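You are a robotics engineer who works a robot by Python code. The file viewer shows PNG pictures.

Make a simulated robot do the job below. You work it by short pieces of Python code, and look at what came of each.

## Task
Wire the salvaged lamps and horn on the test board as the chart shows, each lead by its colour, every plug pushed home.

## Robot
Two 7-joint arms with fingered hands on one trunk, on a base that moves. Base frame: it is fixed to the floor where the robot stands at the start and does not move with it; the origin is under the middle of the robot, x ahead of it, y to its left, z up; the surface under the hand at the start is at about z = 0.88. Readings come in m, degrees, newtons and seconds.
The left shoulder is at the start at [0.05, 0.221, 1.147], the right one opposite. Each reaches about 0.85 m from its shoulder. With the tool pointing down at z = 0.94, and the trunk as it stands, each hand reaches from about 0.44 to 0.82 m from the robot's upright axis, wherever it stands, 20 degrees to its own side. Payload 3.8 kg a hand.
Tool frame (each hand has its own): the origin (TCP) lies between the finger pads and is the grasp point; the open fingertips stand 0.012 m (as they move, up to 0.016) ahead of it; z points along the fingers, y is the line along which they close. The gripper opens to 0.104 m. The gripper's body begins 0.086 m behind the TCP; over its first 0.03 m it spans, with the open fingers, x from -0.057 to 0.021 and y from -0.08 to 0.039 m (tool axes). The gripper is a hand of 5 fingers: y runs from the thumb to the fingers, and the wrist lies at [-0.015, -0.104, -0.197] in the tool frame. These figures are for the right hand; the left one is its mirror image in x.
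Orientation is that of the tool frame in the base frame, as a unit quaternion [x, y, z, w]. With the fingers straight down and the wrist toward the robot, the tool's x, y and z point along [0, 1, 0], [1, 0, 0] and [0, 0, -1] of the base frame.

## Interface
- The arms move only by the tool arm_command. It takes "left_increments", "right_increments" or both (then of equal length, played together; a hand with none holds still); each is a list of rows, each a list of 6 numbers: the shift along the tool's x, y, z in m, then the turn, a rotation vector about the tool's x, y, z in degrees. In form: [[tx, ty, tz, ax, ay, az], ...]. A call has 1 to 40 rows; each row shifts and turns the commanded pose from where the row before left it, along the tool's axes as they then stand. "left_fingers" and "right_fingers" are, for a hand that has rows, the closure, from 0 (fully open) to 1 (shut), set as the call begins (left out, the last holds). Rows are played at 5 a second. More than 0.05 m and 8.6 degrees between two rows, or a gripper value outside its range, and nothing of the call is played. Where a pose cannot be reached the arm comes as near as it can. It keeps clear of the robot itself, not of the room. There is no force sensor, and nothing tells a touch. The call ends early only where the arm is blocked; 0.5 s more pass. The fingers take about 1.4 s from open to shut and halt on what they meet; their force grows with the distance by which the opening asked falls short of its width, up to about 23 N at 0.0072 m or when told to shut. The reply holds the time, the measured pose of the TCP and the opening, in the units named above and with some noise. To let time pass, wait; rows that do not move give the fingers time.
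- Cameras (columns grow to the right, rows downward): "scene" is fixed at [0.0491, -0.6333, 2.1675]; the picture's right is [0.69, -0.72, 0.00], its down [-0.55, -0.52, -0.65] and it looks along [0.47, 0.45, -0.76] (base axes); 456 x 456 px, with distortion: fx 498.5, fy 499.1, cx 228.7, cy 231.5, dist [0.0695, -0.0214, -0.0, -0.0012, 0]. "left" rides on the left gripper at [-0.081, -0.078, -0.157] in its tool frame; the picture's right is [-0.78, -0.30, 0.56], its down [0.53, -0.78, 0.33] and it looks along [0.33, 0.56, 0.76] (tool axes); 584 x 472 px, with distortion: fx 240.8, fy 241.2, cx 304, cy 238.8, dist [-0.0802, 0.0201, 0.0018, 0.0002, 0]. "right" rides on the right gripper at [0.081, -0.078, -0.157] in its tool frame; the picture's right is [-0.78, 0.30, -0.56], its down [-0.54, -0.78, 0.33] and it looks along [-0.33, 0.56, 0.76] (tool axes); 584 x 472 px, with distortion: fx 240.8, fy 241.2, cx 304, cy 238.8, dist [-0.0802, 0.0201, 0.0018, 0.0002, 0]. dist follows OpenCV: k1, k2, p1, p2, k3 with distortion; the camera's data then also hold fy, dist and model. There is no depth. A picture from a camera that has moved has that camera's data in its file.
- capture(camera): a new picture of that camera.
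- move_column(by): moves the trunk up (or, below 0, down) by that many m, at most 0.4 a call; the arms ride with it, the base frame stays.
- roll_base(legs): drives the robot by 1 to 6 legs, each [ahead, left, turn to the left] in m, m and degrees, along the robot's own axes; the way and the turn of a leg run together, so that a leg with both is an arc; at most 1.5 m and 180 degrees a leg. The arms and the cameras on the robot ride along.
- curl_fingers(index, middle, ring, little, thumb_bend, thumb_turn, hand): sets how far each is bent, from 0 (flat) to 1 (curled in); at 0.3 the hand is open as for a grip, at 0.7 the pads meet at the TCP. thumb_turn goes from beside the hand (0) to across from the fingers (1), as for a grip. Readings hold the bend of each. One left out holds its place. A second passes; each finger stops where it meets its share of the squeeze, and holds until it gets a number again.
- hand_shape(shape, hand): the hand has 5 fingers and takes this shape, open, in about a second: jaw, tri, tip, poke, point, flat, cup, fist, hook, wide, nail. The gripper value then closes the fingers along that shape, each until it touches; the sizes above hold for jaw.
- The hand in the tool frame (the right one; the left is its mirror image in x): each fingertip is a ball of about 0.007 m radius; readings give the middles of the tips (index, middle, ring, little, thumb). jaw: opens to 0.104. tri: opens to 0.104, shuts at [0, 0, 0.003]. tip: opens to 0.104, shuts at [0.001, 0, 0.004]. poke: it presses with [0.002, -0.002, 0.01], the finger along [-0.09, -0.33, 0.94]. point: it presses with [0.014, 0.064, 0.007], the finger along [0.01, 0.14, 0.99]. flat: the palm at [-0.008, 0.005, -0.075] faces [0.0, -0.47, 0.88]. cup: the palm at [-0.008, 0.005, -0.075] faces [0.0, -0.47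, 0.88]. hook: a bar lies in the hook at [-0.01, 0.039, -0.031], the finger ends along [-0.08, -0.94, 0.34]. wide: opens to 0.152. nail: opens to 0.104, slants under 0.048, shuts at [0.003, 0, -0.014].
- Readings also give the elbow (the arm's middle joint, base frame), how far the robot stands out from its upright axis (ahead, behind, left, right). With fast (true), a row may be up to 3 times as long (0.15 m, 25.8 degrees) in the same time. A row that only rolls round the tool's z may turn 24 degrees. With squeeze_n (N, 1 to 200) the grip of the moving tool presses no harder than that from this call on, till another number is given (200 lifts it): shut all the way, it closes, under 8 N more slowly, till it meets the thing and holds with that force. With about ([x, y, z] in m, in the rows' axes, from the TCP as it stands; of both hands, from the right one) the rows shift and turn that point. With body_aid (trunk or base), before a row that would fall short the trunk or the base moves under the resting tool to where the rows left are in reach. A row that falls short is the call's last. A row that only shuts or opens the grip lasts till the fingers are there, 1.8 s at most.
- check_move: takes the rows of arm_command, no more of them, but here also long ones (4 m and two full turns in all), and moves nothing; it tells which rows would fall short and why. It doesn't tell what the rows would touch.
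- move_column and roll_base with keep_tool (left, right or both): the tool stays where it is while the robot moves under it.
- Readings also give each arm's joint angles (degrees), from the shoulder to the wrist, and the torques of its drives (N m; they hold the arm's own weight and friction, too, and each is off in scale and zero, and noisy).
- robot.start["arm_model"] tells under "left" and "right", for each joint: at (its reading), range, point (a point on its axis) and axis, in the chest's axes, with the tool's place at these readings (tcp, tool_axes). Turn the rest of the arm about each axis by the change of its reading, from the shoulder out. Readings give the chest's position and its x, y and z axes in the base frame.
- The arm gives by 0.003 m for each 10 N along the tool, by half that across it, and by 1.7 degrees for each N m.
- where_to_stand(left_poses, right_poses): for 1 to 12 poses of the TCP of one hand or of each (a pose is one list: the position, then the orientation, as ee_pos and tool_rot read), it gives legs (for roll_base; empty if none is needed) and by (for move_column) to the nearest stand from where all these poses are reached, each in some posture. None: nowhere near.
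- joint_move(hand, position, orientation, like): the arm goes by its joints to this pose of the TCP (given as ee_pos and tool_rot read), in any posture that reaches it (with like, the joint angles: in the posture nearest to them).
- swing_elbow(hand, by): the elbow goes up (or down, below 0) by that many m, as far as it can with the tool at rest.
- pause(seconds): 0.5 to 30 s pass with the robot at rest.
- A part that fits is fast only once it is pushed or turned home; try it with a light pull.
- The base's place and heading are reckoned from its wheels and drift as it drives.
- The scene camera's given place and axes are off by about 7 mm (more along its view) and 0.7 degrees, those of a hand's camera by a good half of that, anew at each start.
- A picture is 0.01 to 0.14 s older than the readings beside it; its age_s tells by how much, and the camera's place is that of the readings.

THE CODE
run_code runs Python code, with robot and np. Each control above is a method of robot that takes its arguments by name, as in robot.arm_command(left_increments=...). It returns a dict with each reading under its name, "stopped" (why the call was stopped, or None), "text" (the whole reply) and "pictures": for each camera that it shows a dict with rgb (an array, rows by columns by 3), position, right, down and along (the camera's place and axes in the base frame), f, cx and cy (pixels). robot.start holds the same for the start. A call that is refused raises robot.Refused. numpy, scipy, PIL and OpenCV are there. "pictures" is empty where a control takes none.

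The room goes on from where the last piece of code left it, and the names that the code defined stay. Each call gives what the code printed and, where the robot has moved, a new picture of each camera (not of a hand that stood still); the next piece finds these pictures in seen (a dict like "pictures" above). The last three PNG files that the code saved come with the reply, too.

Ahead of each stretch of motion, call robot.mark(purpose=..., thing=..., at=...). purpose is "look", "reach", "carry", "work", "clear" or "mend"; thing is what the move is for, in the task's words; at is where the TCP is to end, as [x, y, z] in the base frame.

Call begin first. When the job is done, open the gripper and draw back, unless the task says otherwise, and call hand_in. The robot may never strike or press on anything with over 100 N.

Request:
begin()

```text
The code runs in /workdir/runs/start0.
clock: 0.0
left_ee_pos: [0.4281, 0.4162, 1.1521]
left_tool_rot: [0.707, 0.707, 0.0, -0.001]
left_opening: 0.1037
left_shape: jaw
left_bend: [0.3, 0.3, 0.3, 0.3, 0.3, 0.97]
left_fingertips: [[-0.0064, 0.0571, 0.0025], [0.0114, 0.0589, 0.0038], [0.0281, 0.0595, 0.0008], [0.0428, 0.0566, -0.0193], [-0.0004, -0.0584, 0.0023]]
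left_joint angles: [40.3, 77.8, 11.5, 111.6, 80.9, -100.5, 19.0]
left_joint torques: [6.82, 9.35, 6.19, -0.19, -0.18, 0.67, 0.02]
left_elbow: [0.103, 0.5109, 1.1132]
right_ee_pos: [0.4607, -0.0408, 1.182]
right_tool_rot: [0.707, 0.707, 0.001, 0.0]
right_opening: 0.1031
right_shape: jaw
right_bend: [0.3, 0.3, 0.3, 0.3, 0.3, 0.97]
right_fingertips: [[0.0064, 0.0583, 0.0036], [-0.0111, 0.0587, 0.0032], [-0.0287, 0.0586, 0.0004], [-0.0433, 0.0569, -0.0185], [0.0001, -0.0589, 0.0025]]
right_joint angles: [109.5, 28.4, -61.7, 106.8, -108.1, 110.3, -110.4]
right_joint torques: [12.18, -0.54, 7.32, -1.32, -0.58, -0.39, 0.07]
right_elbow: [0.3151, -0.3359, 1.2141]
trunk travel left (down, up): [-0.225, 0.231]
robot x, y, heading: [-0.0013, -0.0011, -0.2]
stands out: [0.537, 0.316, 0.576, 0.408]
chest position: [0.0119, -0.0008, 1.1523]
chest axes: [[0.99, 0.0, -0.1411], [0.0, 1.0, -0.0001], [0.1411, 0.0001, 0.99]]
at 0 s; pictures: scene, right, left
```

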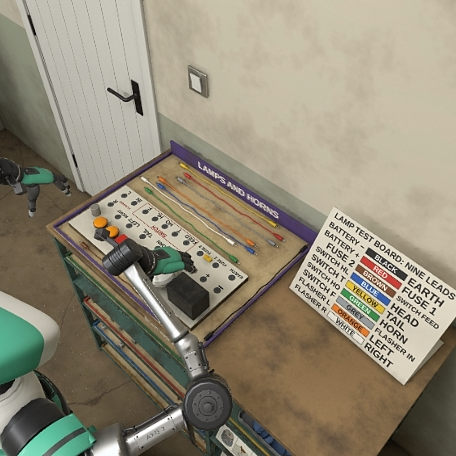

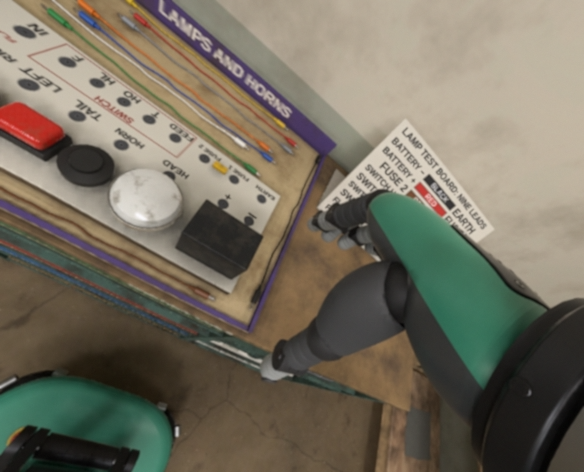

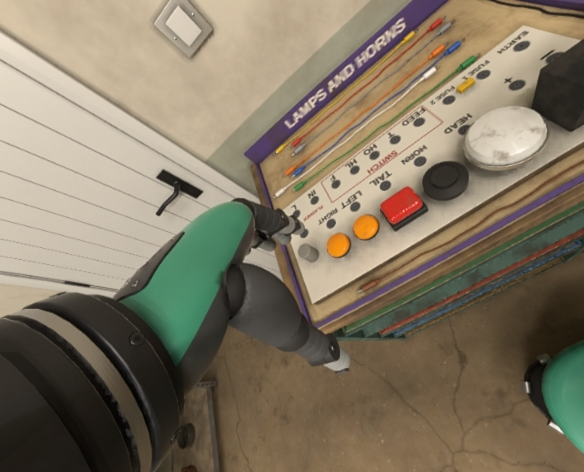

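```python
from PIL import Image
import cv2, json
print(robot.start.keys())
P=robot.start['pictures']
for k,v in P.items():
    print(k,{a:(b if a!='rgb' else b.shape) for a,b in v.items()})
def up(img,box,s,name):
    x0,y0,x1,y1=box
    im=Image.fromarray(img[y0:y1,x0:x1]).resize((int((x1-x0)*s),int((y1-y0)*s)),Image.LANCZOS); im.save(name)
up(P['scene']['rgb'],(280,195,456,395),6,'a.png')
up(P['scene']['rgb'],(40,130,320,360),4.5,'b.png')
up(P['left']['rgb'],(240,0,584,340),3.5,'c.png')
print(robot.start['arm_model'])
```

```text
dict_keys(['stopped', 'text', 'clock', 'left_ee_pos', 'left_tool_rot', 'left_opening', 'left_shape', 'left_bend', 'left_fingertips', 'left_joint angles', 'left_joint torques', 'left_elbow', 'right_ee_pos', 'right_tool_rot', 'right_opening', 'right_shape', 'right_bend', 'right_fingertips', 'right_joint angles', 'right_joint torques', 'right_elbow', 'trunk travel left (down, up)', 'robot x, y, heading', 'stands out', 'chest position', 'chest axes', 'pictures', 'arm_model'])
scene {'position': array([ 0.0491, -0.6333,  2.1675]), 'right': array([ 0.6891, -0.7246,  0.    ]), 'down': array([-0.5481, -0.5213, -0.6541]), 'along': array([ 0.474 ,  0.4508, -0.7564]), 'f': 498.5, 'cx': 228.7, 'cy': 231.5, 'fy': 499.1, 'dist': array([ 0.0695, -0.0214, -0.    , -0.0012,  0.    ]), 'model': 'radial', 'age_s': 0.03, 'rgb': (456, 456, 3)}
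right {'position': array([0.3834, 0.0405, 1.3396]), 'right': array([ 0.2957, -0.7749,  0.5586]), 'down': array([-0.7775, -0.5351, -0.3306]), 'along': array([ 0.5551, -0.3366, -0.7607]), 'f': 240.8, 'cx': 304.0, 'cy': 238.8, 'fy': 241.2, 'dist': array([-0.0802,  0.0201,  0.0018,  0.0002,  0.    ]), 'model': 'radial', 'age_s': 0.016, 'rgb': (472, 584, 3)}
left {'position': array([0.3511, 0.3347, 1.3071]), 'right': array([-0.2946, -0.7762, -0.5575]), 'down': array([-0.7771,  0.5341, -0.3329]), 'along': array([ 0.5561,  0.3352, -0.7605]), 'f': 240.8, 'cx': 304.0, 'cy': 238.8, 'fy': 241.2, 'dist': array([-0.0802,  0.0201,  0.0018,  0.0002,  0.    ]), 'model': 'radial', 'age_s': 0.021, 'rgb': (472, 584, 3)}
{'left': {'at': [40.32, 77.79, 11.48, 111.56, 80.94, -100.49, 19.0], 'range': [[-66.0, 170.0], [-23.0, 147.0], [-147.0, 147.0], [2.0, 144.0], [-164.0, 164.0], [-115.0, 115.0], [-172.0, 172.0]], 'point': [[0.0397, 0.152, 0.0002], [0.0397, 0.221, 0.0003], [0.0517, 0.3066, -0.0139], [0.0981, 0.5076, -0.0237], [0.1639, 0.5014, 0.063], [0.2815, 0.43, 0.2386], [0.3205, 0.43, 0.1998]], 'axis': [[0.0, -1.0, -0.0001], [0.7622, -0.0001, 0.6473], [-0.1369, -0.9774, 0.1612], [0.7717, -0.2072, -0.6012], [-0.5272, 0.3201, -0.7871], [-0.2297, -0.9455, -0.2307], [-0.7085, -0.0001, 0.7057]], 'slides': [False, False, False, False, False, False, False], 'tcp': [0.4127, 0.415, 0.058], 'tool_axes': [[-0.0001, 1.0, 0.0001], [0.99, 0.0001, 0.1411], [0.1411, 0.0001, -0.99]]}, 'right': {'at': [109.55, 28.38, -61.67, 106.82, -108.1, 110.3, -110.45], 'range': [[-66.0, 170.0], [-23.0, 147.0], [-147.0, 147.0], [2.0, 144.0], [-164.0, 164.0], [-115.0, 115.0], [-172.0, 172.0]], 'point': [[0.0397, -0.1522, 0.0002], [0.0397, -0.2212, 0.0002], [0.1123, -0.2629, 0.026], [0.2888, -0.3371, 0.1036], [0.3127, -0.2517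, 0.167], [0.3095, -0.0557, 0.2734], [0.3484, -0.0557, 0.2346]], 'axis': [[0.0, -1.0, -0.0001], [0.3348, 0.0001, -0.9423], [0.8291, -0.4753, 0.2945], [-0.5072, -0.4176, 0.7539], [-0.0146, 0.8788, 0.4769], [-0.6614, 0.3492, -0.6637], [0.7083, 0.0001, -0.7059]], 'slides': [False, False, False, False, False, False, False], 'tcp': [0.4407, -0.0407, 0.0928], 'tool_axes': [[-0.0001, 1.0, 0.0], [0.99, 0.0001, 0.1409], [0.1409, 0.0, -0.99]]}}
at 0 s; pictures: a.png, b.png, c.png
```

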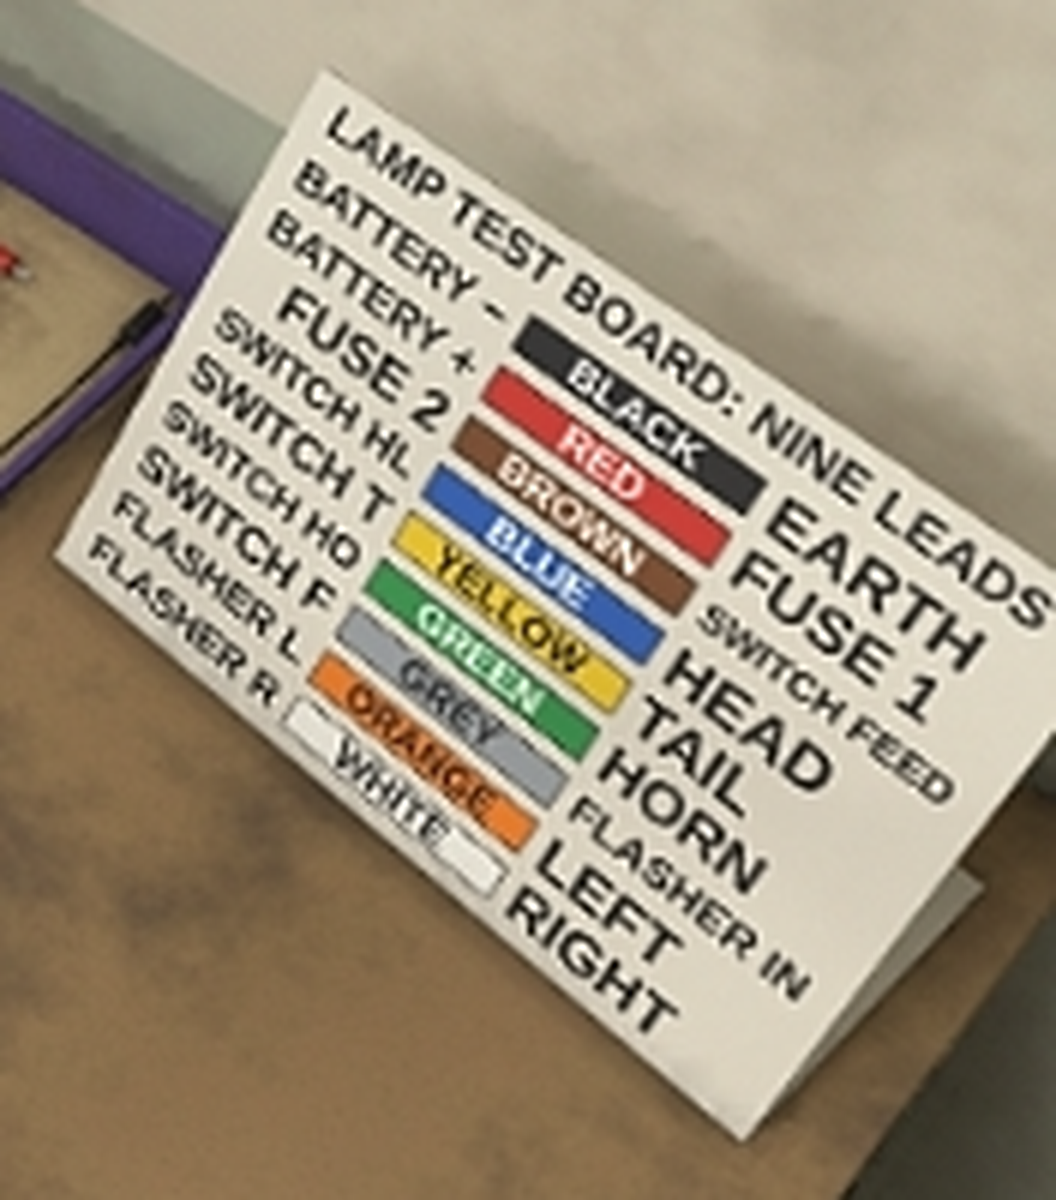

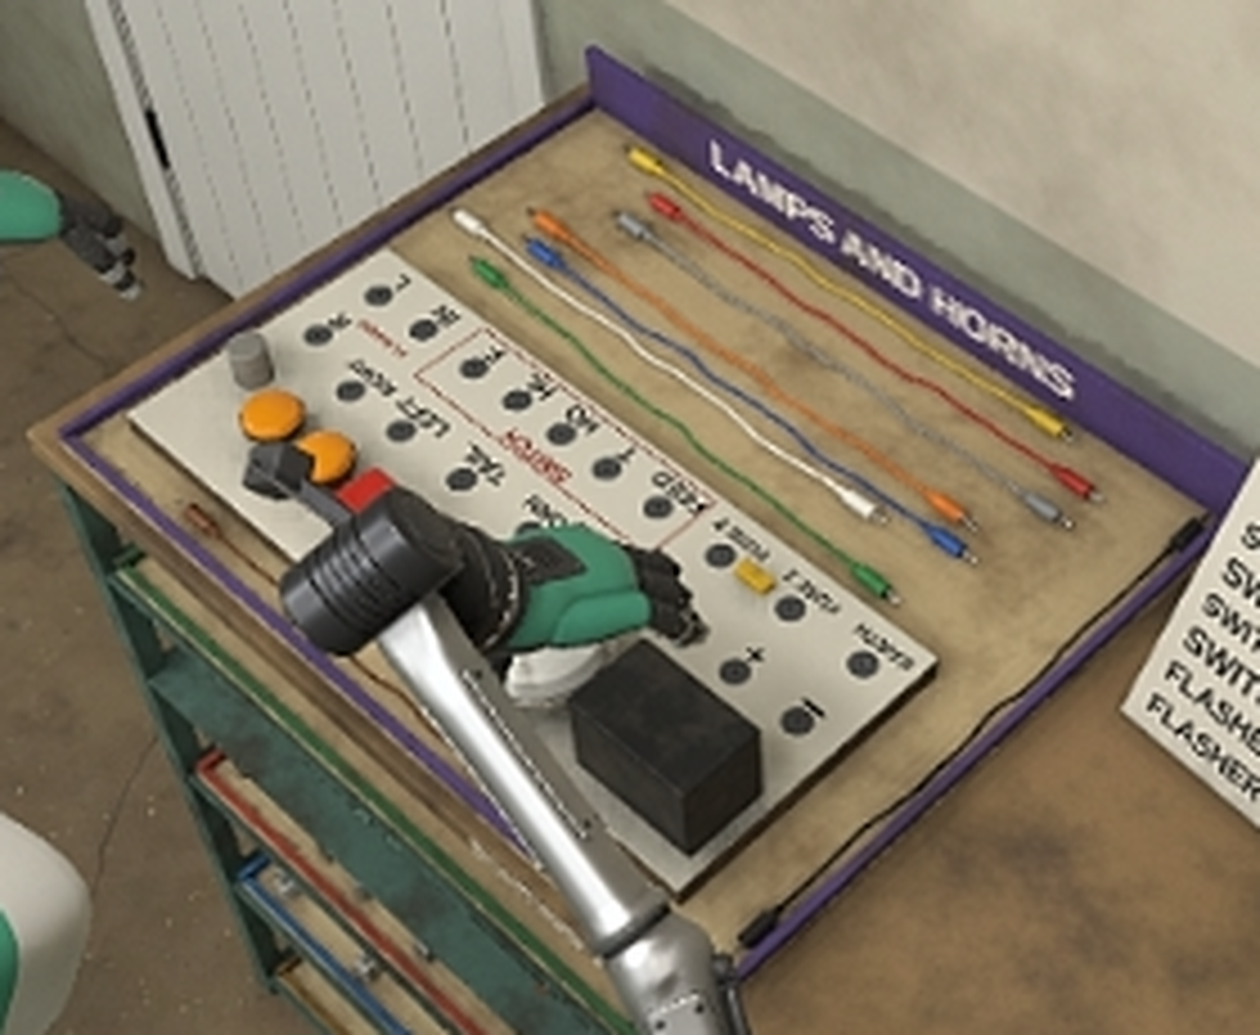

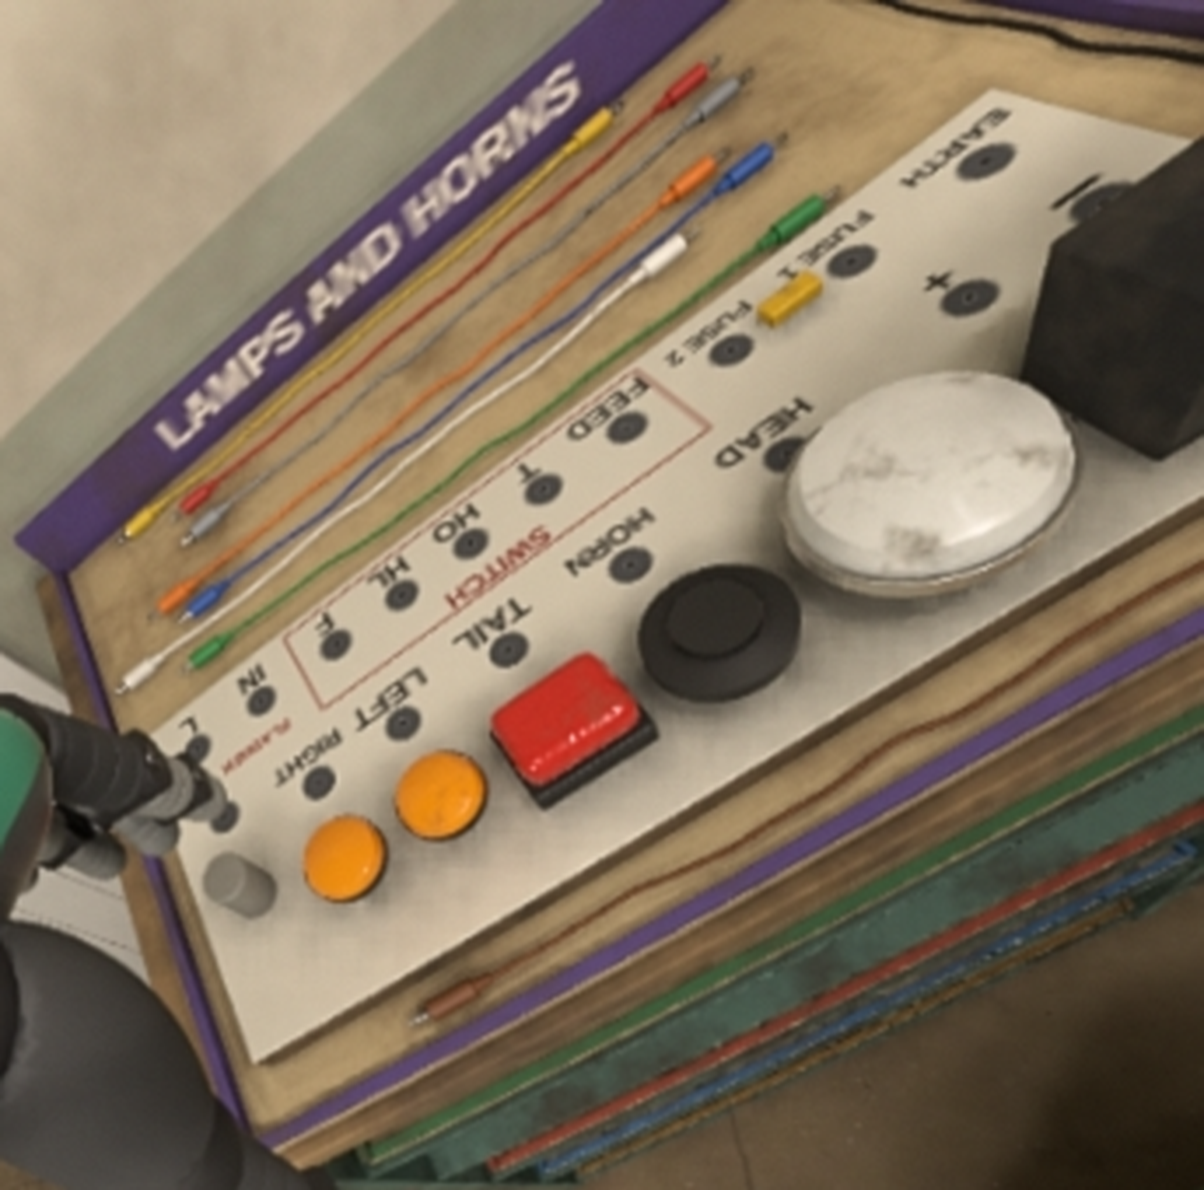

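```python
from scipy.spatial.transform import Rotation as Rot
np.set_printoptions(precision=4,suppress=True,linewidth=160)
def cap(name,n=4):
    ims=[];rs=[]
    for i in range(n):
        r=robot.capture(camera=name); p=r['pictures'][name]; ims.append(p['rgb'].astype(np.float32)); rs.append(r)
    p=dict(p); p['rgb']=np.clip(np.mean(ims,0)+.5,0,255).astype(np.uint8); p['f32']=np.mean(ims,0)
    for k in ['position','right','down','along']:
        p[k]=np.mean([r['pictures'][name][k] for r in rs],0)
    p['rs']=[{k:v for k,v in r.items() if k!='pictures'} for r in rs]
    return p
S0={k:cap(k,6) for k in ['scene','left','right']}
print(S0['left']['rs'][0])
for r in S0['left']['rs']: print(r.get('clock'),r.get('left_ee_pos'),r.get('left_tool_rot'))
```

```text
{'stopped': None, 'text': 'taken', 'taken': ''}
None None None
None None None
None None None
None None None
None None None
None None None
at 0 s; pictures: none, as the robot has not moved
```

```python
def camR(p):
    M=np.array([p['right'],p['down'],p['along']],float)
    u,s,vt=np.linalg.svd(M); return u@vt
def proj(p,X):
    X=np.asarray(X,float); sh=X.shape[:-1]; X=X.reshape(-1,3)
    c=(X-p['position'])@camR(p).T
    x=c[:,0]/c[:,2]; y=c[:,1]/c[:,2]; k1,k2,p1,p2,k3=p['dist']
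    r2=x*x+y*y; g=1+k1*r2+k2*r2*r2+k3*r2**3
    xd=x*g+2*p1*x*y+p2*(r2+2*x*x); yd=y*g+p1*(r2+2*y*y)+2*p2*x*y
    uv=np.stack([p['f']*xd+p['cx'],p['fy']*yd+p['cy']],-1)
    uv[c[:,2]<=0.005]=-1e4
    return uv.reshape(sh+(2,))
def ray(p,uv):
    uv=np.asarray(uv,float); sh=uv.shape[:-1]; uv=uv.reshape(-1,2)
    xd=(uv[:,0]-p['cx'])/p['f']; yd=(uv[:,1]-p['cy'])/p['fy']; x=xd.copy(); y=yd.copy(); k1,k2,p1,p2,k3=p['dist']
    for i in range(40):
        r2=x*x+y*y; g=1+k1*r2+k2*r2*r2+k3*r2**3
        x=(xd-2*p1*x*y-p2*(r2+2*x*x))/g; y=(yd-p1*(r2+2*y*y)-2*p2*x*y)/g
    d=np.stack([x,y,np.ones_like(x)],-1)@camR(p); d/=np.linalg.norm(d,axis=1)[:,None]
    return d.reshape(sh+(3,))
def onz(p,uv,z):
    d=ray(p,uv); t=(z-p['position'][2])/d[...,2]; return p['position']+d*t[...,None]
def tri(obs):
    A=np.zeros((3,3));b=np.zeros(3)
    for p,uv in obs:
        d=ray(p,uv); M=np.eye(3)-np.outer(d,d); A+=M; b+=M@p['position']
    X=np.linalg.solve(A,b); return X,[np.round(proj(p,X)-uv,1) for p,uv in obs]
def rect(p,z,xr,yr,res=0.0005):
    # picture: up = +x, right = -y
    xs=np.arange(xr[1],xr[0],-res); ys=np.arange(yr[1],yr[0],-res)
    G=np.stack(np.meshgrid(xs,ys,indexing='ij')+[np.full((len(xs),len(ys)),z)],-1) if isinstance(np.meshgrid(xs,ys),list) else np.stack(list(np.meshgrid(xs,ys,indexing='ij'))+[np.full((len(xs),len(ys)),z)],-1)
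    uv=proj(p,G).astype(np.float32)
    return cv2.remap(p['rgb'],uv[...,0],uv[...,1],cv2.INTER_CUBIC)
def grid(im,xr,yr,res,step=0.05):
    im=im.copy()
    for x in np.arange(np.ceil(xr[0]/step)*step,xr[1],step):
        r=int(round((xr[1]-x)/res)); cv2.line(im,(0,r),(12,r),(0,255,255),1); cv2.putText(im,'%.2f'%x,(14,r+4),0,0.4,(0,255,255),1)
        for y in np.arange(np.ceil(yr[0]/step)*step,yr[1],step):
            c=int(round((yr[1]-y)/res)); cv2.drawMarker(im,(c,r),(0,255,255),0,5,1)
    for y in np.arange(np.ceil(yr[0]/step)*step,yr[1],step):
        c=int(round((yr[1]-y)/res)); cv2.line(im,(c,0),(c,12),(0,255,255),1); cv2.putText(im,'%.2f'%y,(c-14,24),0,0.4,(0,255,255),1)
    return im
# rough: EARTH socket
e={'scene':(40+862/4.5-.5,130+663/4.5-.5),'left':(240+985/3.5-.5,160/3.5-.5),'right':(262,199)}
print(tri([(S0[k],np.array(v)) for k,v in e.items()]))
e={'scene':(40+474/4.5-.5,130+367/4.5-.5),'left':(240+335/3.5-.5,644/3.5-.5),'right':(67,61)}
print(tri([(S0[k],np.array(v)) for k,v in e.items()]))
```

```text
(array([ 0.7156, -0.0157,  0.9117]), [array([ 1.5, -1.9]), array([ 3.7, -0.1]), array([-2. ,  0.5])])
(array([0.7067, 0.3893, 0.9207]), [array([ 0. , -2.3]), array([ 0.8, -0.4]), array([-0.1,  4.4])])
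at 0 s; pictures: none, as the robot has not moved
```

```python
xr=(0.45,0.98); yr=(-0.15,0.6)
for k,n in zip(['scene','left','right'],'abc'):
    Image.fromarray(grid(rect(S0[k],0.91,xr,yr,0.0006),xr,yr,0.0006)).save(n+'.png')
```

```text
at 0 s; pictures: a.png, b.png, c.png
```

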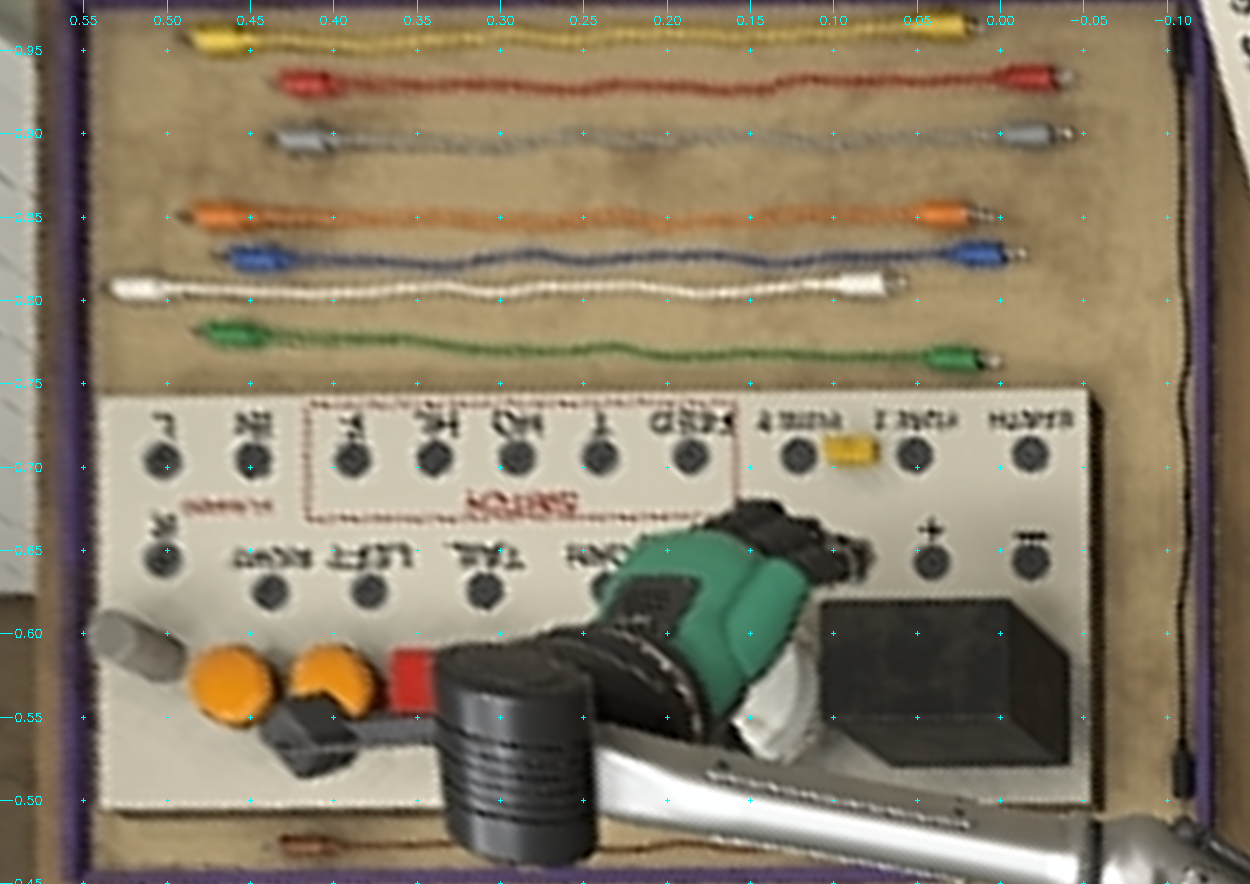

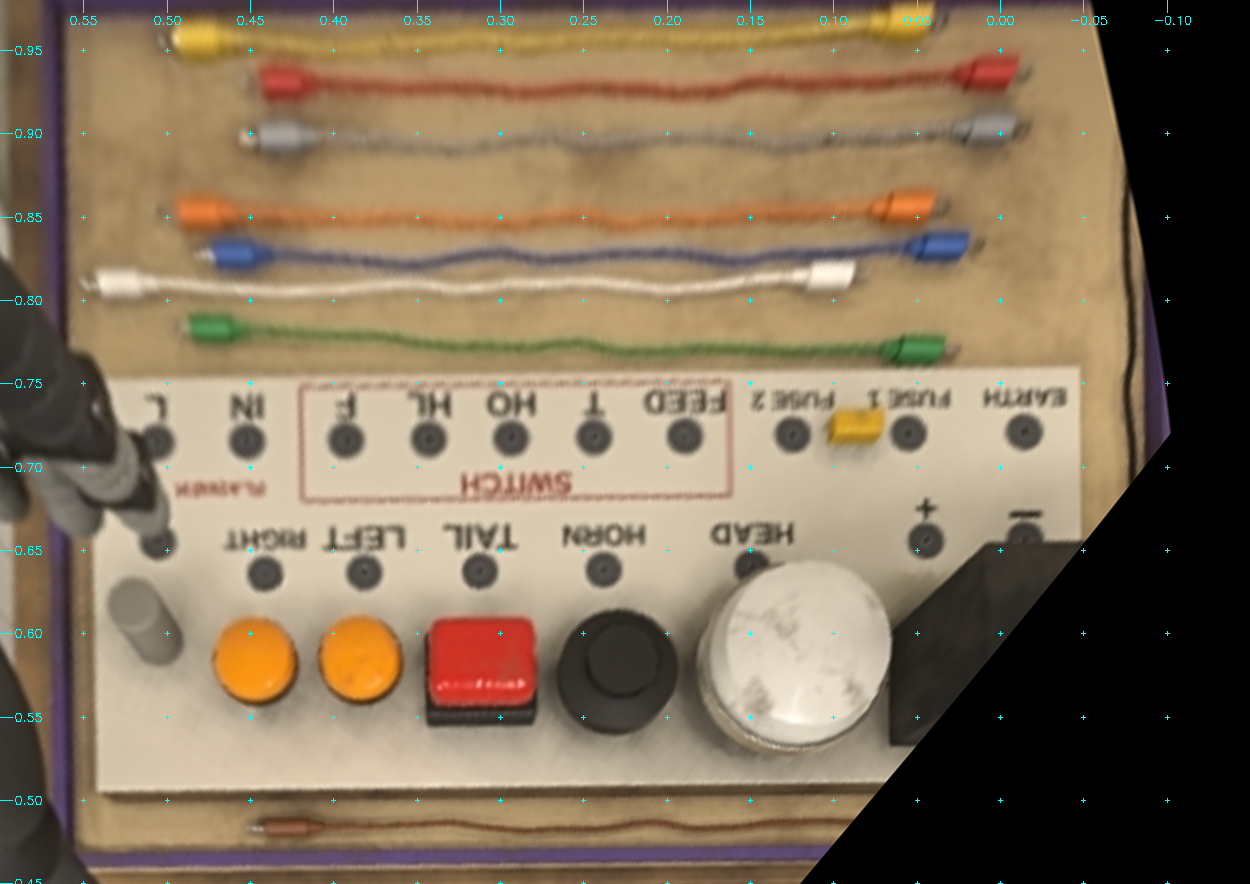

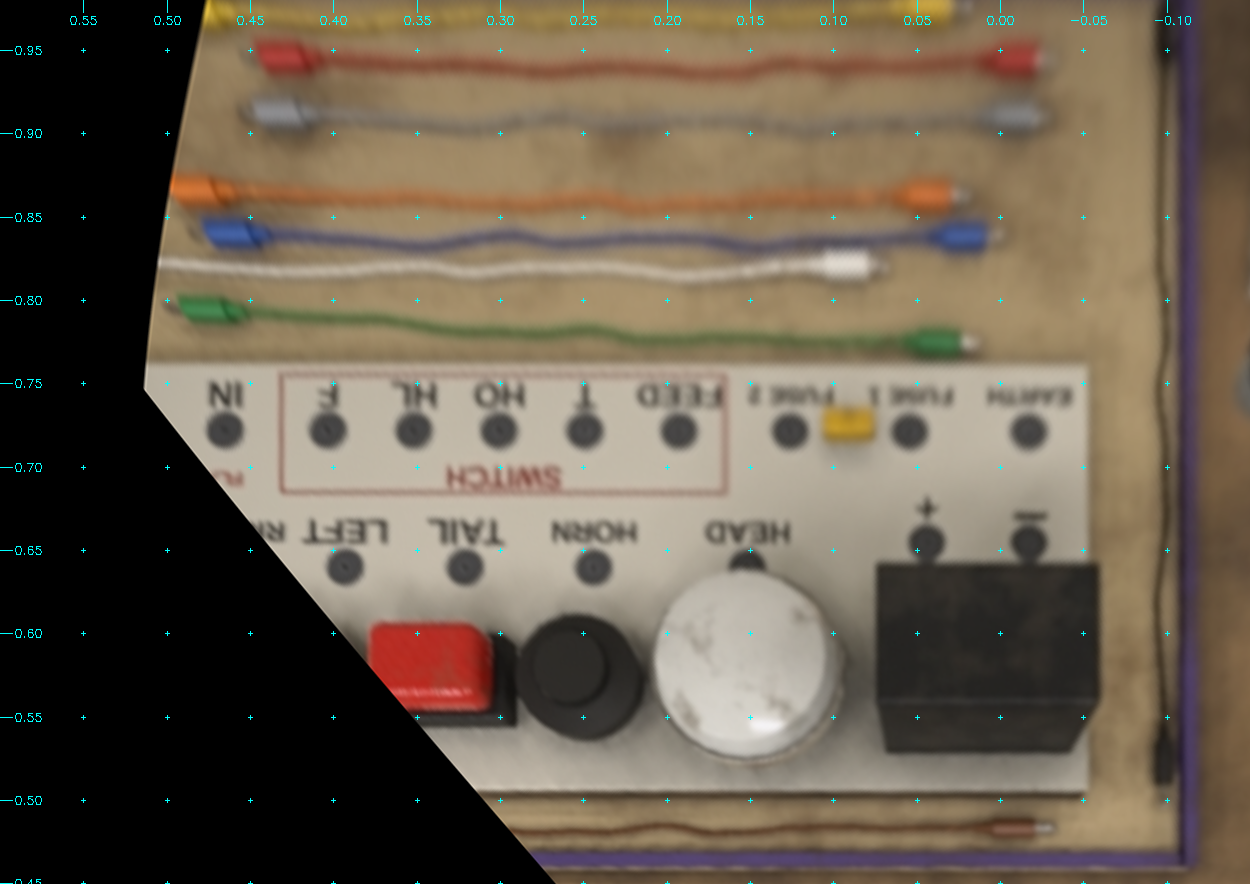

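```python
from scipy.optimize import least_squares
from scipy import ndimage as ndi
names=['L','IN','F','HL','HO','T','FEED','FUSE2','FUSE1','EARTH','R','RIGHT','LEFT','TAIL','HORN','HEAD','PLUS','MINUS']
def r2w(c,r,xr=(0.45,0.98),yr=(-0.15,0.6),res=0.0006): return np.array([xr[1]-r*res,yr[1]-c*res])
init={'scene':dict(L=(162,460),IN=(253,460),F=(352,459),HL=(434,458),HO=(517,458),T=(600,457),FEED=(691,456),FUSE2=(799,455),FUSE1=(914,454),EARTH=(1031,454),R=(162,560),RIGHT=(271,592),LEFT=(370,591),TAIL=(485,590),PLUS=(932,562),MINUS=(1030,562)),
'left':dict(IN=(246,441),F=(346,440),HL=(428,439),HO=(511,438),T=(594,437),FEED=(685,436),FUSE2=(792,434),FUSE1=(908,433),EARTH=(1024,431),RIGHT=(264,573),LEFT=(363,572),TAIL=(479,571),HORN=(603,569),PLUS=(925,540)),
'right':dict(IN=(225,430),F=(327,430),HL=(413,430),HO=(498,430),T=(584,431),FEED=(679,431),FUSE2=(790,431),FUSE1=(909,431),EARTH=(1028,431),LEFT=(344,566),TAIL=(465,566),HORN=(593,567),PLUS=(926,543),MINUS=(1028,543))}
def disc_fit(p,xy,z,R0=0.0105,res=0.00025,half=0.017,ret=False):
    # robust circle fit on the rim of the dark disc in the rectified picture
    xy=np.array(xy,float)
    g=p['f32'].mean(2) if 'f32' in p else p['rgb'].astype(np.float32).mean(2)
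    g=g.astype(np.float32)
    for it in range(3):
        th=np.linspace(0,2*np.pi,48,endpoint=False); rr=np.arange(0.005,0.0155,res)
        G=np.stack([xy[0]+np.outer(np.cos(th),rr),xy[1]+np.outer(np.sin(th),rr),np.full((48,len(rr)),z)],-1)
        uv=proj(p,G).astype(np.float32); I=cv2.remap(g,uv[...,0],uv[...,1],cv2.INTER_CUBIC)
        lo=np.median(I[:,:6]); hi=np.percentile(I[:,-6:],70); mid=(lo+hi)/2
        pts=[]
        for i in range(48):
            k=np.where((I[i,:-1]<mid)&(I[i,1:]>=mid))[0]
            if len(k) and I[i,k[0]:].max()>lo+0.8*(hi-lo) and abs(I[i,:4].mean()-lo)<0.3*(hi-lo):
                k=k[0]; r=rr[k]+res*(mid-I[i,k])/(I[i,k+1]-I[i,k]); pts.append(xy+r*np.array([np.cos(th[i]),np.sin(th[i])]))
        pts=np.array(pts)
        if len(pts)<14: return None
        s=least_squares(lambda q:(np.linalg.norm(pts-q[:2],axis=1)-q[2])*1e3,[xy[0],xy[1],R0],loss='cauchy',f_scale=0.25,x_scale=1e-3)
        xy=s.x[:2]
    return xy,s.x[2],len(pts),np.median(np.abs(s.fun))
OBS0={}
for k in init:
    for n,cr in init[k].items():
        o=disc_fit(S0[k],r2w(*cr),0.91)
        OBS0[k,n]=proj(S0[k],[*o[0],0.91])
        print(k,n,o[0],round(o[1]*1e3,2),o[2],round(o[3],2))
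```

```text
scene L [0.7036 0.5026] 10.83 48 0.12
scene IN [0.7042 0.4481] 11.03 43 0.2
scene F [0.7045 0.3885] 10.75 41 0.19
scene HL [0.7051 0.3393] 10.89 44 0.2
scene HO [0.7056 0.2898] 11.13 41 0.13
scene T [0.706  0.2402] 10.79 42 0.11
scene FEED [0.7063 0.1855] 10.82 43 0.13
scene FUSE2 [0.7065 0.1207] 11.09 48 0.09
scene FUSE1 [0.7072 0.0515] 11.04 48 0.13
scene EARTH [ 0.7077 -0.018 ] 11.2 48 0.11
scene R [0.6444 0.5024] 10.9 42 0.07
scene RIGHT [0.6249 0.4378] 10.83 46 0.13
scene LEFT [0.6253 0.3786] 10.76 43 0.08
scene TAIL [0.6257 0.3092] 11.25 46 0.27
scene PLUS [0.6427 0.0412] 10.9 45 0.08
scene MINUS [ 0.6433 -0.0183] 11.43 44 0.17
left IN [0.7154 0.452 ] 10.73 43 0.06
left F [0.716  0.3926] 10.8 41 0.06
left HL [0.7167 0.343 ] 10.8 42 0.06
left HO [0.7172 0.2936] 10.77 42 0.06
left T [0.7179 0.2438] 10.76 41 0.06
left FEED [0.7186 0.1892] 10.84 44 0.08
left FUSE2 [0.7194 0.1245] 10.88 48 0.07
left FUSE1 [0.7202 0.0552] 10.93 48 0.08
left EARTH [ 0.7211 -0.0143] 10.97 48 0.1
left RIGHT [0.6358 0.4412] 10.73 48 0.08
left LEFT [0.6367 0.3816] 10.78 41 0.07
left TAIL [0.6374 0.3122] 10.87 47 0.1
left HORN [0.6383 0.238 ] 10.87 48 0.08
left PLUS [0.6557 0.0447] 10.85 46 0.07
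right IN [0.7223 0.4652] 11.05 43 0.06
right F [0.7222 0.4035] 11.01 42 0.09
right HL [0.722  0.3519] 10.89 42 0.07
right HO [0.7219 0.3008] 10.91 40 0.05
right T [0.7218 0.2493] 10.85 41 0.06
right FEED [0.7217 0.1928] 10.84 39 0.04
right FUSE2 [0.7215 0.126 ] 10.69 48 0.09
right FUSE1 [0.7212 0.0546] 10.67 48 0.12
right EARTH [ 0.7212 -0.017 ] 10.67 48 0.1
right LEFT [0.64   0.3932] 11.0 43 0.07
right TAIL [0.6396 0.3211] 11.01 43 0.05
right HORN [0.6396 0.244 ] 10.93 48 0.07
right PLUS [0.6545 0.0442] 10.83 33 0.09
right MINUS [ 0.6546 -0.0171] 10.7 29 0.1
at 0 s; pictures: none, as the robot has not moved
```

```python
for h in ['left','right']:
    L=[robot.capture(camera=h)['pictures'][h] for i in range(8)]
    print(h); print(np.array([np.r_[p['position'],p['along'],p['right']] for p in L]))
def corr(p,d):
    # d: offset (3, in camera axes, m), rotvec (3, rad, camera axes)
    q=dict(p); R=camR(p); q['position']=p['position']+R.T@d[:3]
    R2=Rot.from_rotvec(d[3:6]).as_matrix().T@R
    q['right'],q['down'],q['along']=R2; return q
cams=['scene','left','right']
def res0(v):
    D={k:v[6*i:6*i+6] for i,k in enumerate(cams)}; z=v[18]; XY=v[19:].reshape(-1,2)
    out=[]
    C={k:corr(S0[k],D[k]) for k in cams}
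    for (k,n),uv in OBS0.items():
        out+=list((proj(C[k],[*XY[names.index(n)],z])-uv)/0.12)
    out+=list(D['scene'][:3]/[.004,.004,.006])+list(D['scene'][3:]/np.radians(.4))
    for k in cams[1:]: out+=list(D[k][:3]/.0025)+list(D[k][3:]/np.radians(.27))
    out+=list((XY[names.index('HEAD')]-[0.635,0.15])/0.01)
    return np.array(out)
v0=np.zeros(19+36); v0[18]=0.91
for i,n in enumerate(names):
    v0[19+2*i:21+2*i]=r2w(*init['scene'][n]) if n in init['scene'] else [0.635,0.2]
s=least_squares(res0,v0,x_scale=1e-3)
print(s.cost,len(s.fun)); cov=np.linalg.inv(s.jac.T@s.jac); sd=np.sqrt(np.diag(cov))
for i,k in enumerate(cams): print(k,s.x[6*i:6*i+3]*1e3,np.degrees(s.x[6*i+3:6*i+6]))
print('z',s.x[18],sd[18])
for i,n in enumerate(names): print(n,s.x[19+2*i:21+2*i],sd[19+2*i:21+2*i])
CD={k:s.x[6*i:6*i+6].copy() for i,k in enumerate(cams)}; ZB=s.x[18]; SOCK={n:s.x[19+2*i:21+2*i].copy() for i,n in enumerate(names)}
```

```text
left
[[ 0.3511  0.3347  1.3071  0.5561  0.3352 -0.7605 -0.2946 -0.7762 -0.5575]
 [ 0.3511  0.3347  1.3071  0.5561  0.3352 -0.7605 -0.2946 -0.7762 -0.5575]
 [ 0.3511  0.3347  1.3071  0.5561  0.3352 -0.7605 -0.2946 -0.7762 -0.5575]
 [ 0.3511  0.3347  1.3071  0.5561  0.3352 -0.7605 -0.2946 -0.7762 -0.5575]
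 [ 0.3511  0.3347  1.3071  0.5561  0.3352 -0.7605 -0.2946 -0.7762 -0.5575]
 [ 0.3511  0.3347  1.3071  0.5561  0.3352 -0.7605 -0.2946 -0.7762 -0.5575]
 [ 0.3511  0.3347  1.3071  0.5561  0.3352 -0.7605 -0.2946 -0.7762 -0.5575]
 [ 0.3511  0.3347  1.3071  0.5561  0.3352 -0.7605 -0.2946 -0.7762 -0.5575]]
right
[[ 0.3834  0.0405  1.3396  0.5551 -0.3366 -0.7607  0.2957 -0.7749  0.5586]
 [ 0.3834  0.0405  1.3396  0.5551 -0.3366 -0.7607  0.2957 -0.7749  0.5586]
 [ 0.3834  0.0405  1.3396  0.5551 -0.3366 -0.7607  0.2957 -0.7749  0.5586]
 [ 0.3834  0.0405  1.3396  0.5551 -0.3366 -0.7607  0.2957 -0.7749  0.5586]
 [ 0.3834  0.0405  1.3396  0.5551 -0.3366 -0.7607  0.2957 -0.7749  0.5586]
 [ 0.3834  0.0405  1.3396  0.5551 -0.3366 -0.7607  0.2957 -0.7749  0.5586]
 [ 0.3834  0.0405  1.3396  0.5551 -0.3366 -0.7607  0.2957 -0.7749  0.5586]
 [ 0.3834  0.0405  1.3396  0.5551 -0.3366 -0.7607  0.2957 -0.7749  0.5586]]
11.71612993908303 108
scene [ 0.4899 -2.0715  0.4875] [ 0.2213  0.1373 -0.0217]
left [-2.0052  1.0095 -6.1649] [0.2745 0.1963 0.2858]
right [-2.1552 -0.1879  6.302 ] [-0.0276  0.2093 -0.3608]
z 0.9162048148338053 0.0028616213753057803
L [0.7115 0.5031] [0.003 0.003]
IN [0.7119 0.4485] [0.0029 0.0029]
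F [0.7123 0.3892] [0.0028 0.0026]
HL [0.7126 0.3397] [0.0028 0.0025]
HO [0.7129 0.2904] [0.0028 0.0023]
T [0.7132 0.2407] [0.0027 0.0022]
FEED [0.7135 0.1861] [0.0027 0.0022]
FUSE2 [0.7138 0.1215] [0.0027 0.0021]
FUSE1 [0.7142 0.0522] [0.0027 0.0021]
EARTH [ 0.7147 -0.0174] [0.0027 0.0022]
R [0.6522 0.5028] [0.0028 0.003 ]
RIGHT [0.6325 0.4383] [0.0026 0.0027]
LEFT [0.6329 0.379 ] [0.0025 0.0025]
TAIL [0.6332 0.3097] [0.0025 0.0023]
HORN [0.6336 0.2354] [0.0024 0.0021]
HEAD [0.635 0.15 ] [0.01 0.01]
PLUS [0.6497 0.042 ] [0.0025 0.002 ]
MINUS [ 0.65   -0.0177] [0.0025 0.0021]
at 0 s; pictures: none, as the robot has not moved
```

```python
C0={k:corr(S0[k],CD[k]) for k in cams}
xr=(0.42,1.05); yr=(-0.17,0.62)
for z,n in zip([0.895,0.902],'ab'):
    ims=[rect(C0[k],z,xr,yr,0.0006).astype(float) for k in cams]
    m=[(i.sum(2,keepdims=True)>0) for i in ims]
    im=(sum(ims)/np.maximum(sum(m),1)).astype(np.uint8)
    Image.fromarray(grid(im,xr,yr,0.0006)).save(n+'.png')
tiles=[]
for k,box in [('left',(350,265,400,300)),('left',(445,45,495,80)),('right',(180,275,230,310)),('right',(230,150,280,185))]:
    x0,y0,x1,y1=box
    tiles.append(cv2.resize(S0[k]['rgb'][y0:y1,x0:x1],None,fx=12,fy=12,interpolation=cv2.INTER_CUBIC))
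Image.fromarray(np.vstack([np.hstack(tiles[:2]),np.hstack(tiles[2:])])).save('c.png')
```

```text
at 0 s; pictures: a.png, b.png, c.png
```

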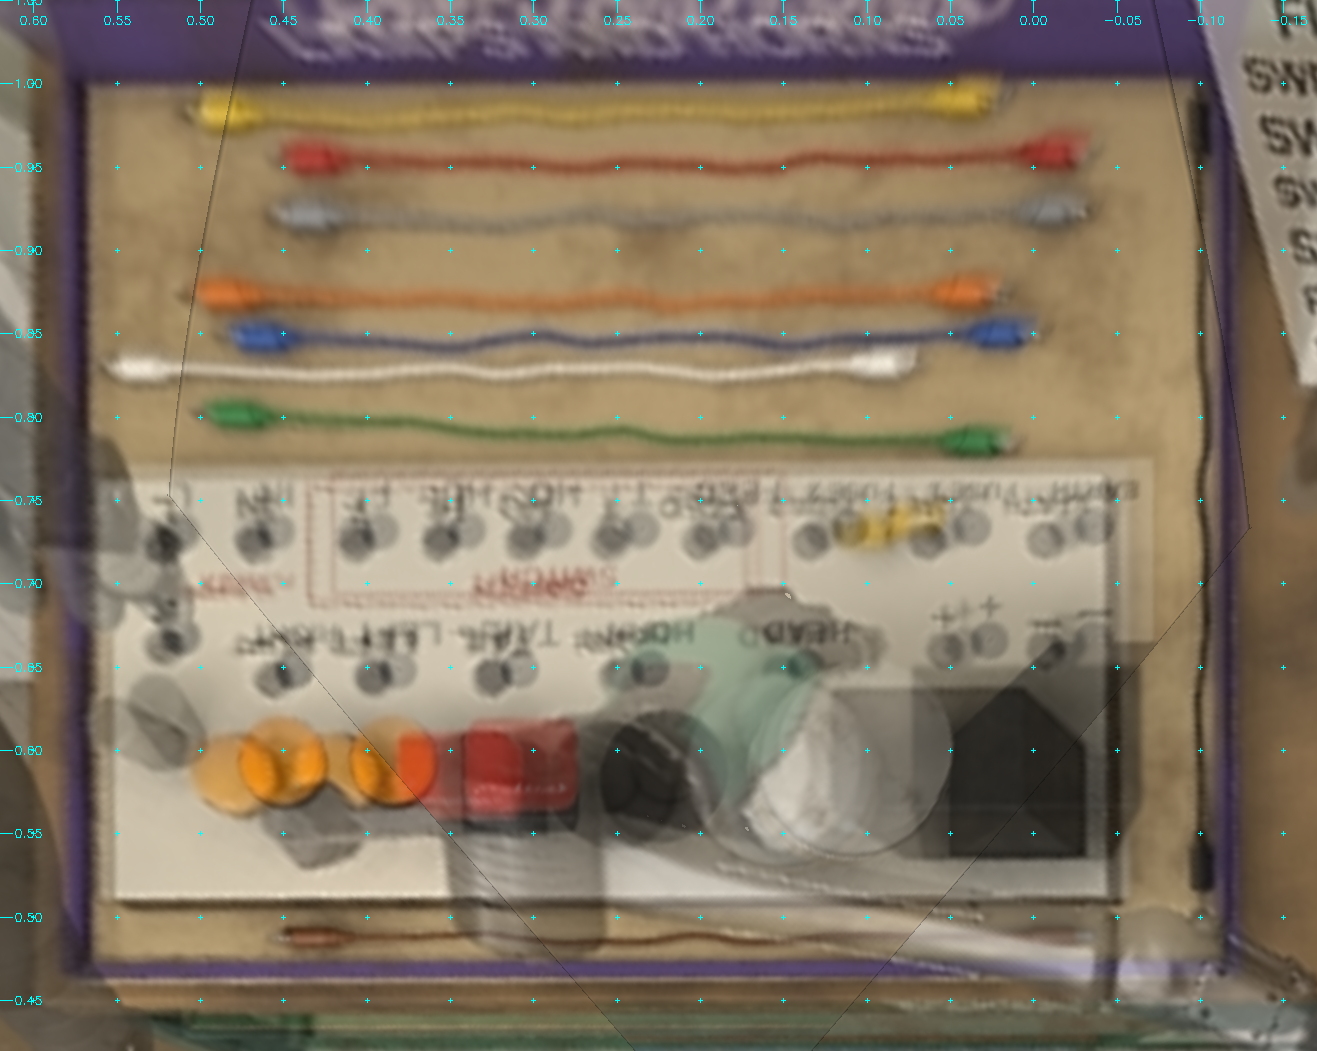

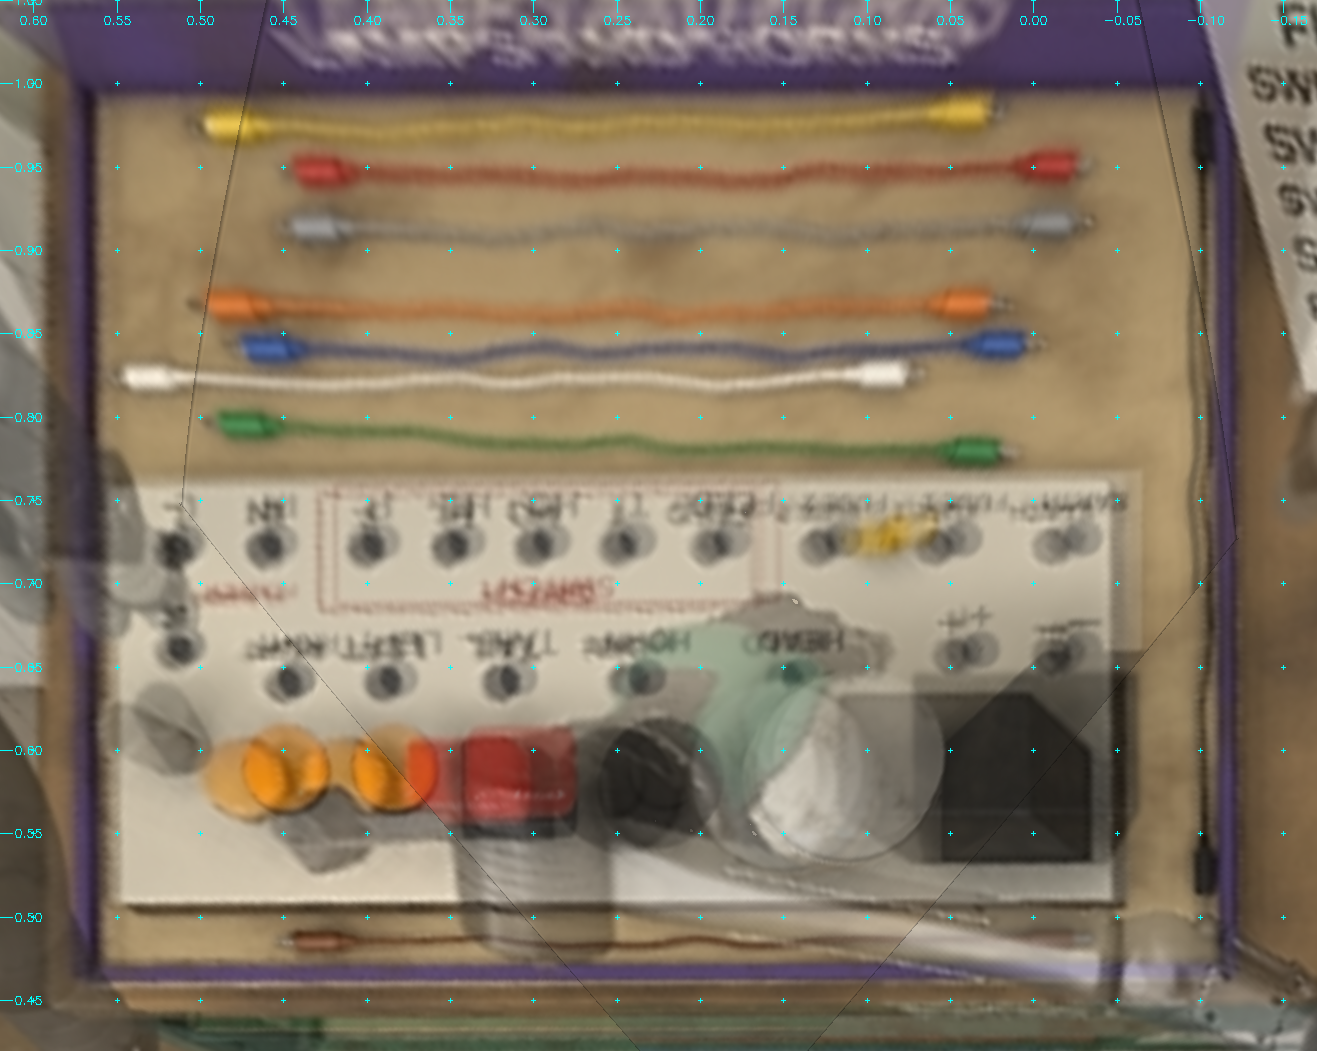

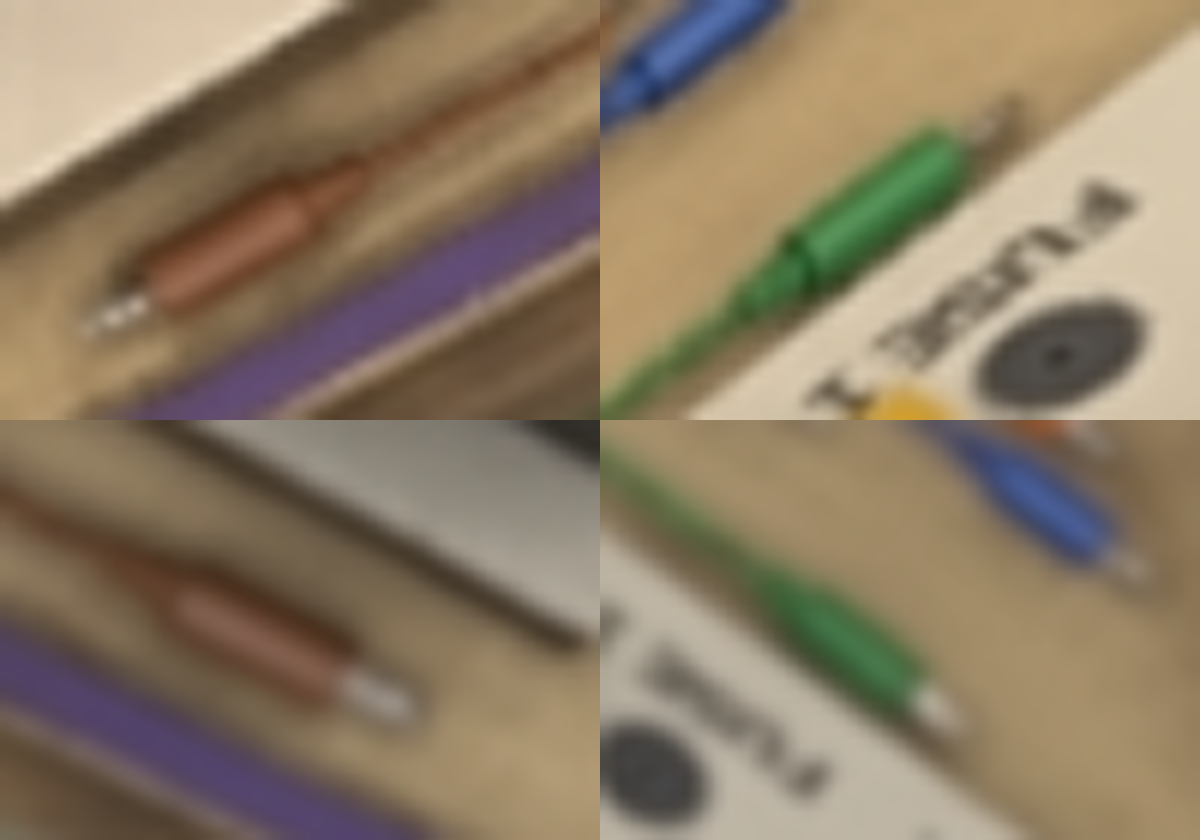

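```python
AM=robot.start['arm_model']
def rotm(a,th):
    K=np.array([[0,-a[2],a[1]],[a[2],0,-a[0]],[-a[1],a[0],0]]); return np.eye(3)+np.sin(th)*K+(1-np.cos(th))*K@K
def orth(M):
    u,s,vt=np.linalg.svd(M); return u@vt
ARM={}
for h in ['left','right']:
    m=AM[h]; ax=np.array(m['axis']); ax/=np.linalg.norm(ax,axis=1)[:,None]
    ARM[h]=dict(at=np.radians(m['at']),rng=np.radians(m['range']),pt=np.array(m['point']),ax=ax,tcp=np.array(m['tcp']),R=orth(np.array(m['tool_axes']).T))
def fk(h,q,jac=False):
    a=ARM[h]; R=np.eye(3); t=np.zeros(3); P=[];A=[]
    for i in range(7):
        P.append(R@a['pt'][i]+t); A.append(R@a['ax'][i])
        Ri=rotm(a['ax'][i],q[i]-a['at'][i]); t=R@(a['pt'][i]-Ri@a['pt'][i])+t; R=R@Ri
    p=R@a['tcp']+t; Rt=R@a['R']
    if not jac: return p,Rt
    P=np.array(P);A=np.array(A)
    return p,Rt,np.vstack([np.cross(A,p-P).T,A.T]),P
for h in ARM:
    p,R,J,Pp=fk(h,ARM[h]['at'],True); print(h,R.T@(Pp[5]-p),R.T@ARM[h]['ax'][6],np.linalg.norm(Pp[3]-Pp[1]),np.linalg.norm(Pp[5]-Pp[3]))
# base front edge in the right picture, assumed heights
for z in [0.2,0.25,0.3,0.35]:
    print(z,onz(C0['right'],np.array([[60,372],[120,387],[160,408],[173,430]]),z)[:,:2].ravel(),onz(C0['left'],np.array([[584,345],[548,362],[535,400]]),z)[:,:2].ravel())
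up(S0['right']['rgb'],(0,0,350,350),3.6,'a.png')
up(S0['left']['rgb'],(240,0,450,210),6,'b.png')
up(S0['scene']['rgb'],(0,130,240,456),4,'c.png')
```

```text
left [ 0.015  -0.1044 -0.1973] [ 0.     -0.6018 -0.7986] 0.2934725200082625 0.3293305482338375
right [-0.015  -0.1044 -0.1973] [0.     0.6018 0.7987] 0.293556093447232 0.3293121467544129
0.2 [ 0.2191  0.1726  0.2329 -0.011   0.2125 -0.17    0.1622 -0.2499] [0.22   0.0667 0.2093 0.1766 0.1305 0.2752]
0.25 [ 0.2265  0.1668  0.2397 -0.0087  0.2202 -0.1607  0.172  -0.2371] [0.2258 0.0788 0.2155 0.1837 0.1403 0.2779]
0.3 [ 0.2338  0.1609  0.2465 -0.0065  0.2278 -0.1514  0.1819 -0.2243] [0.2315 0.0908 0.2217 0.1908 0.15   0.2806]
0.35 [ 0.2412  0.1551  0.2532 -0.0042  0.2355 -0.1422  0.1918 -0.2115] [0.2372 0.1029 0.2279 0.1979 0.1598 0.2832]
at 0 s; pictures: a.png, b.png, c.png
```

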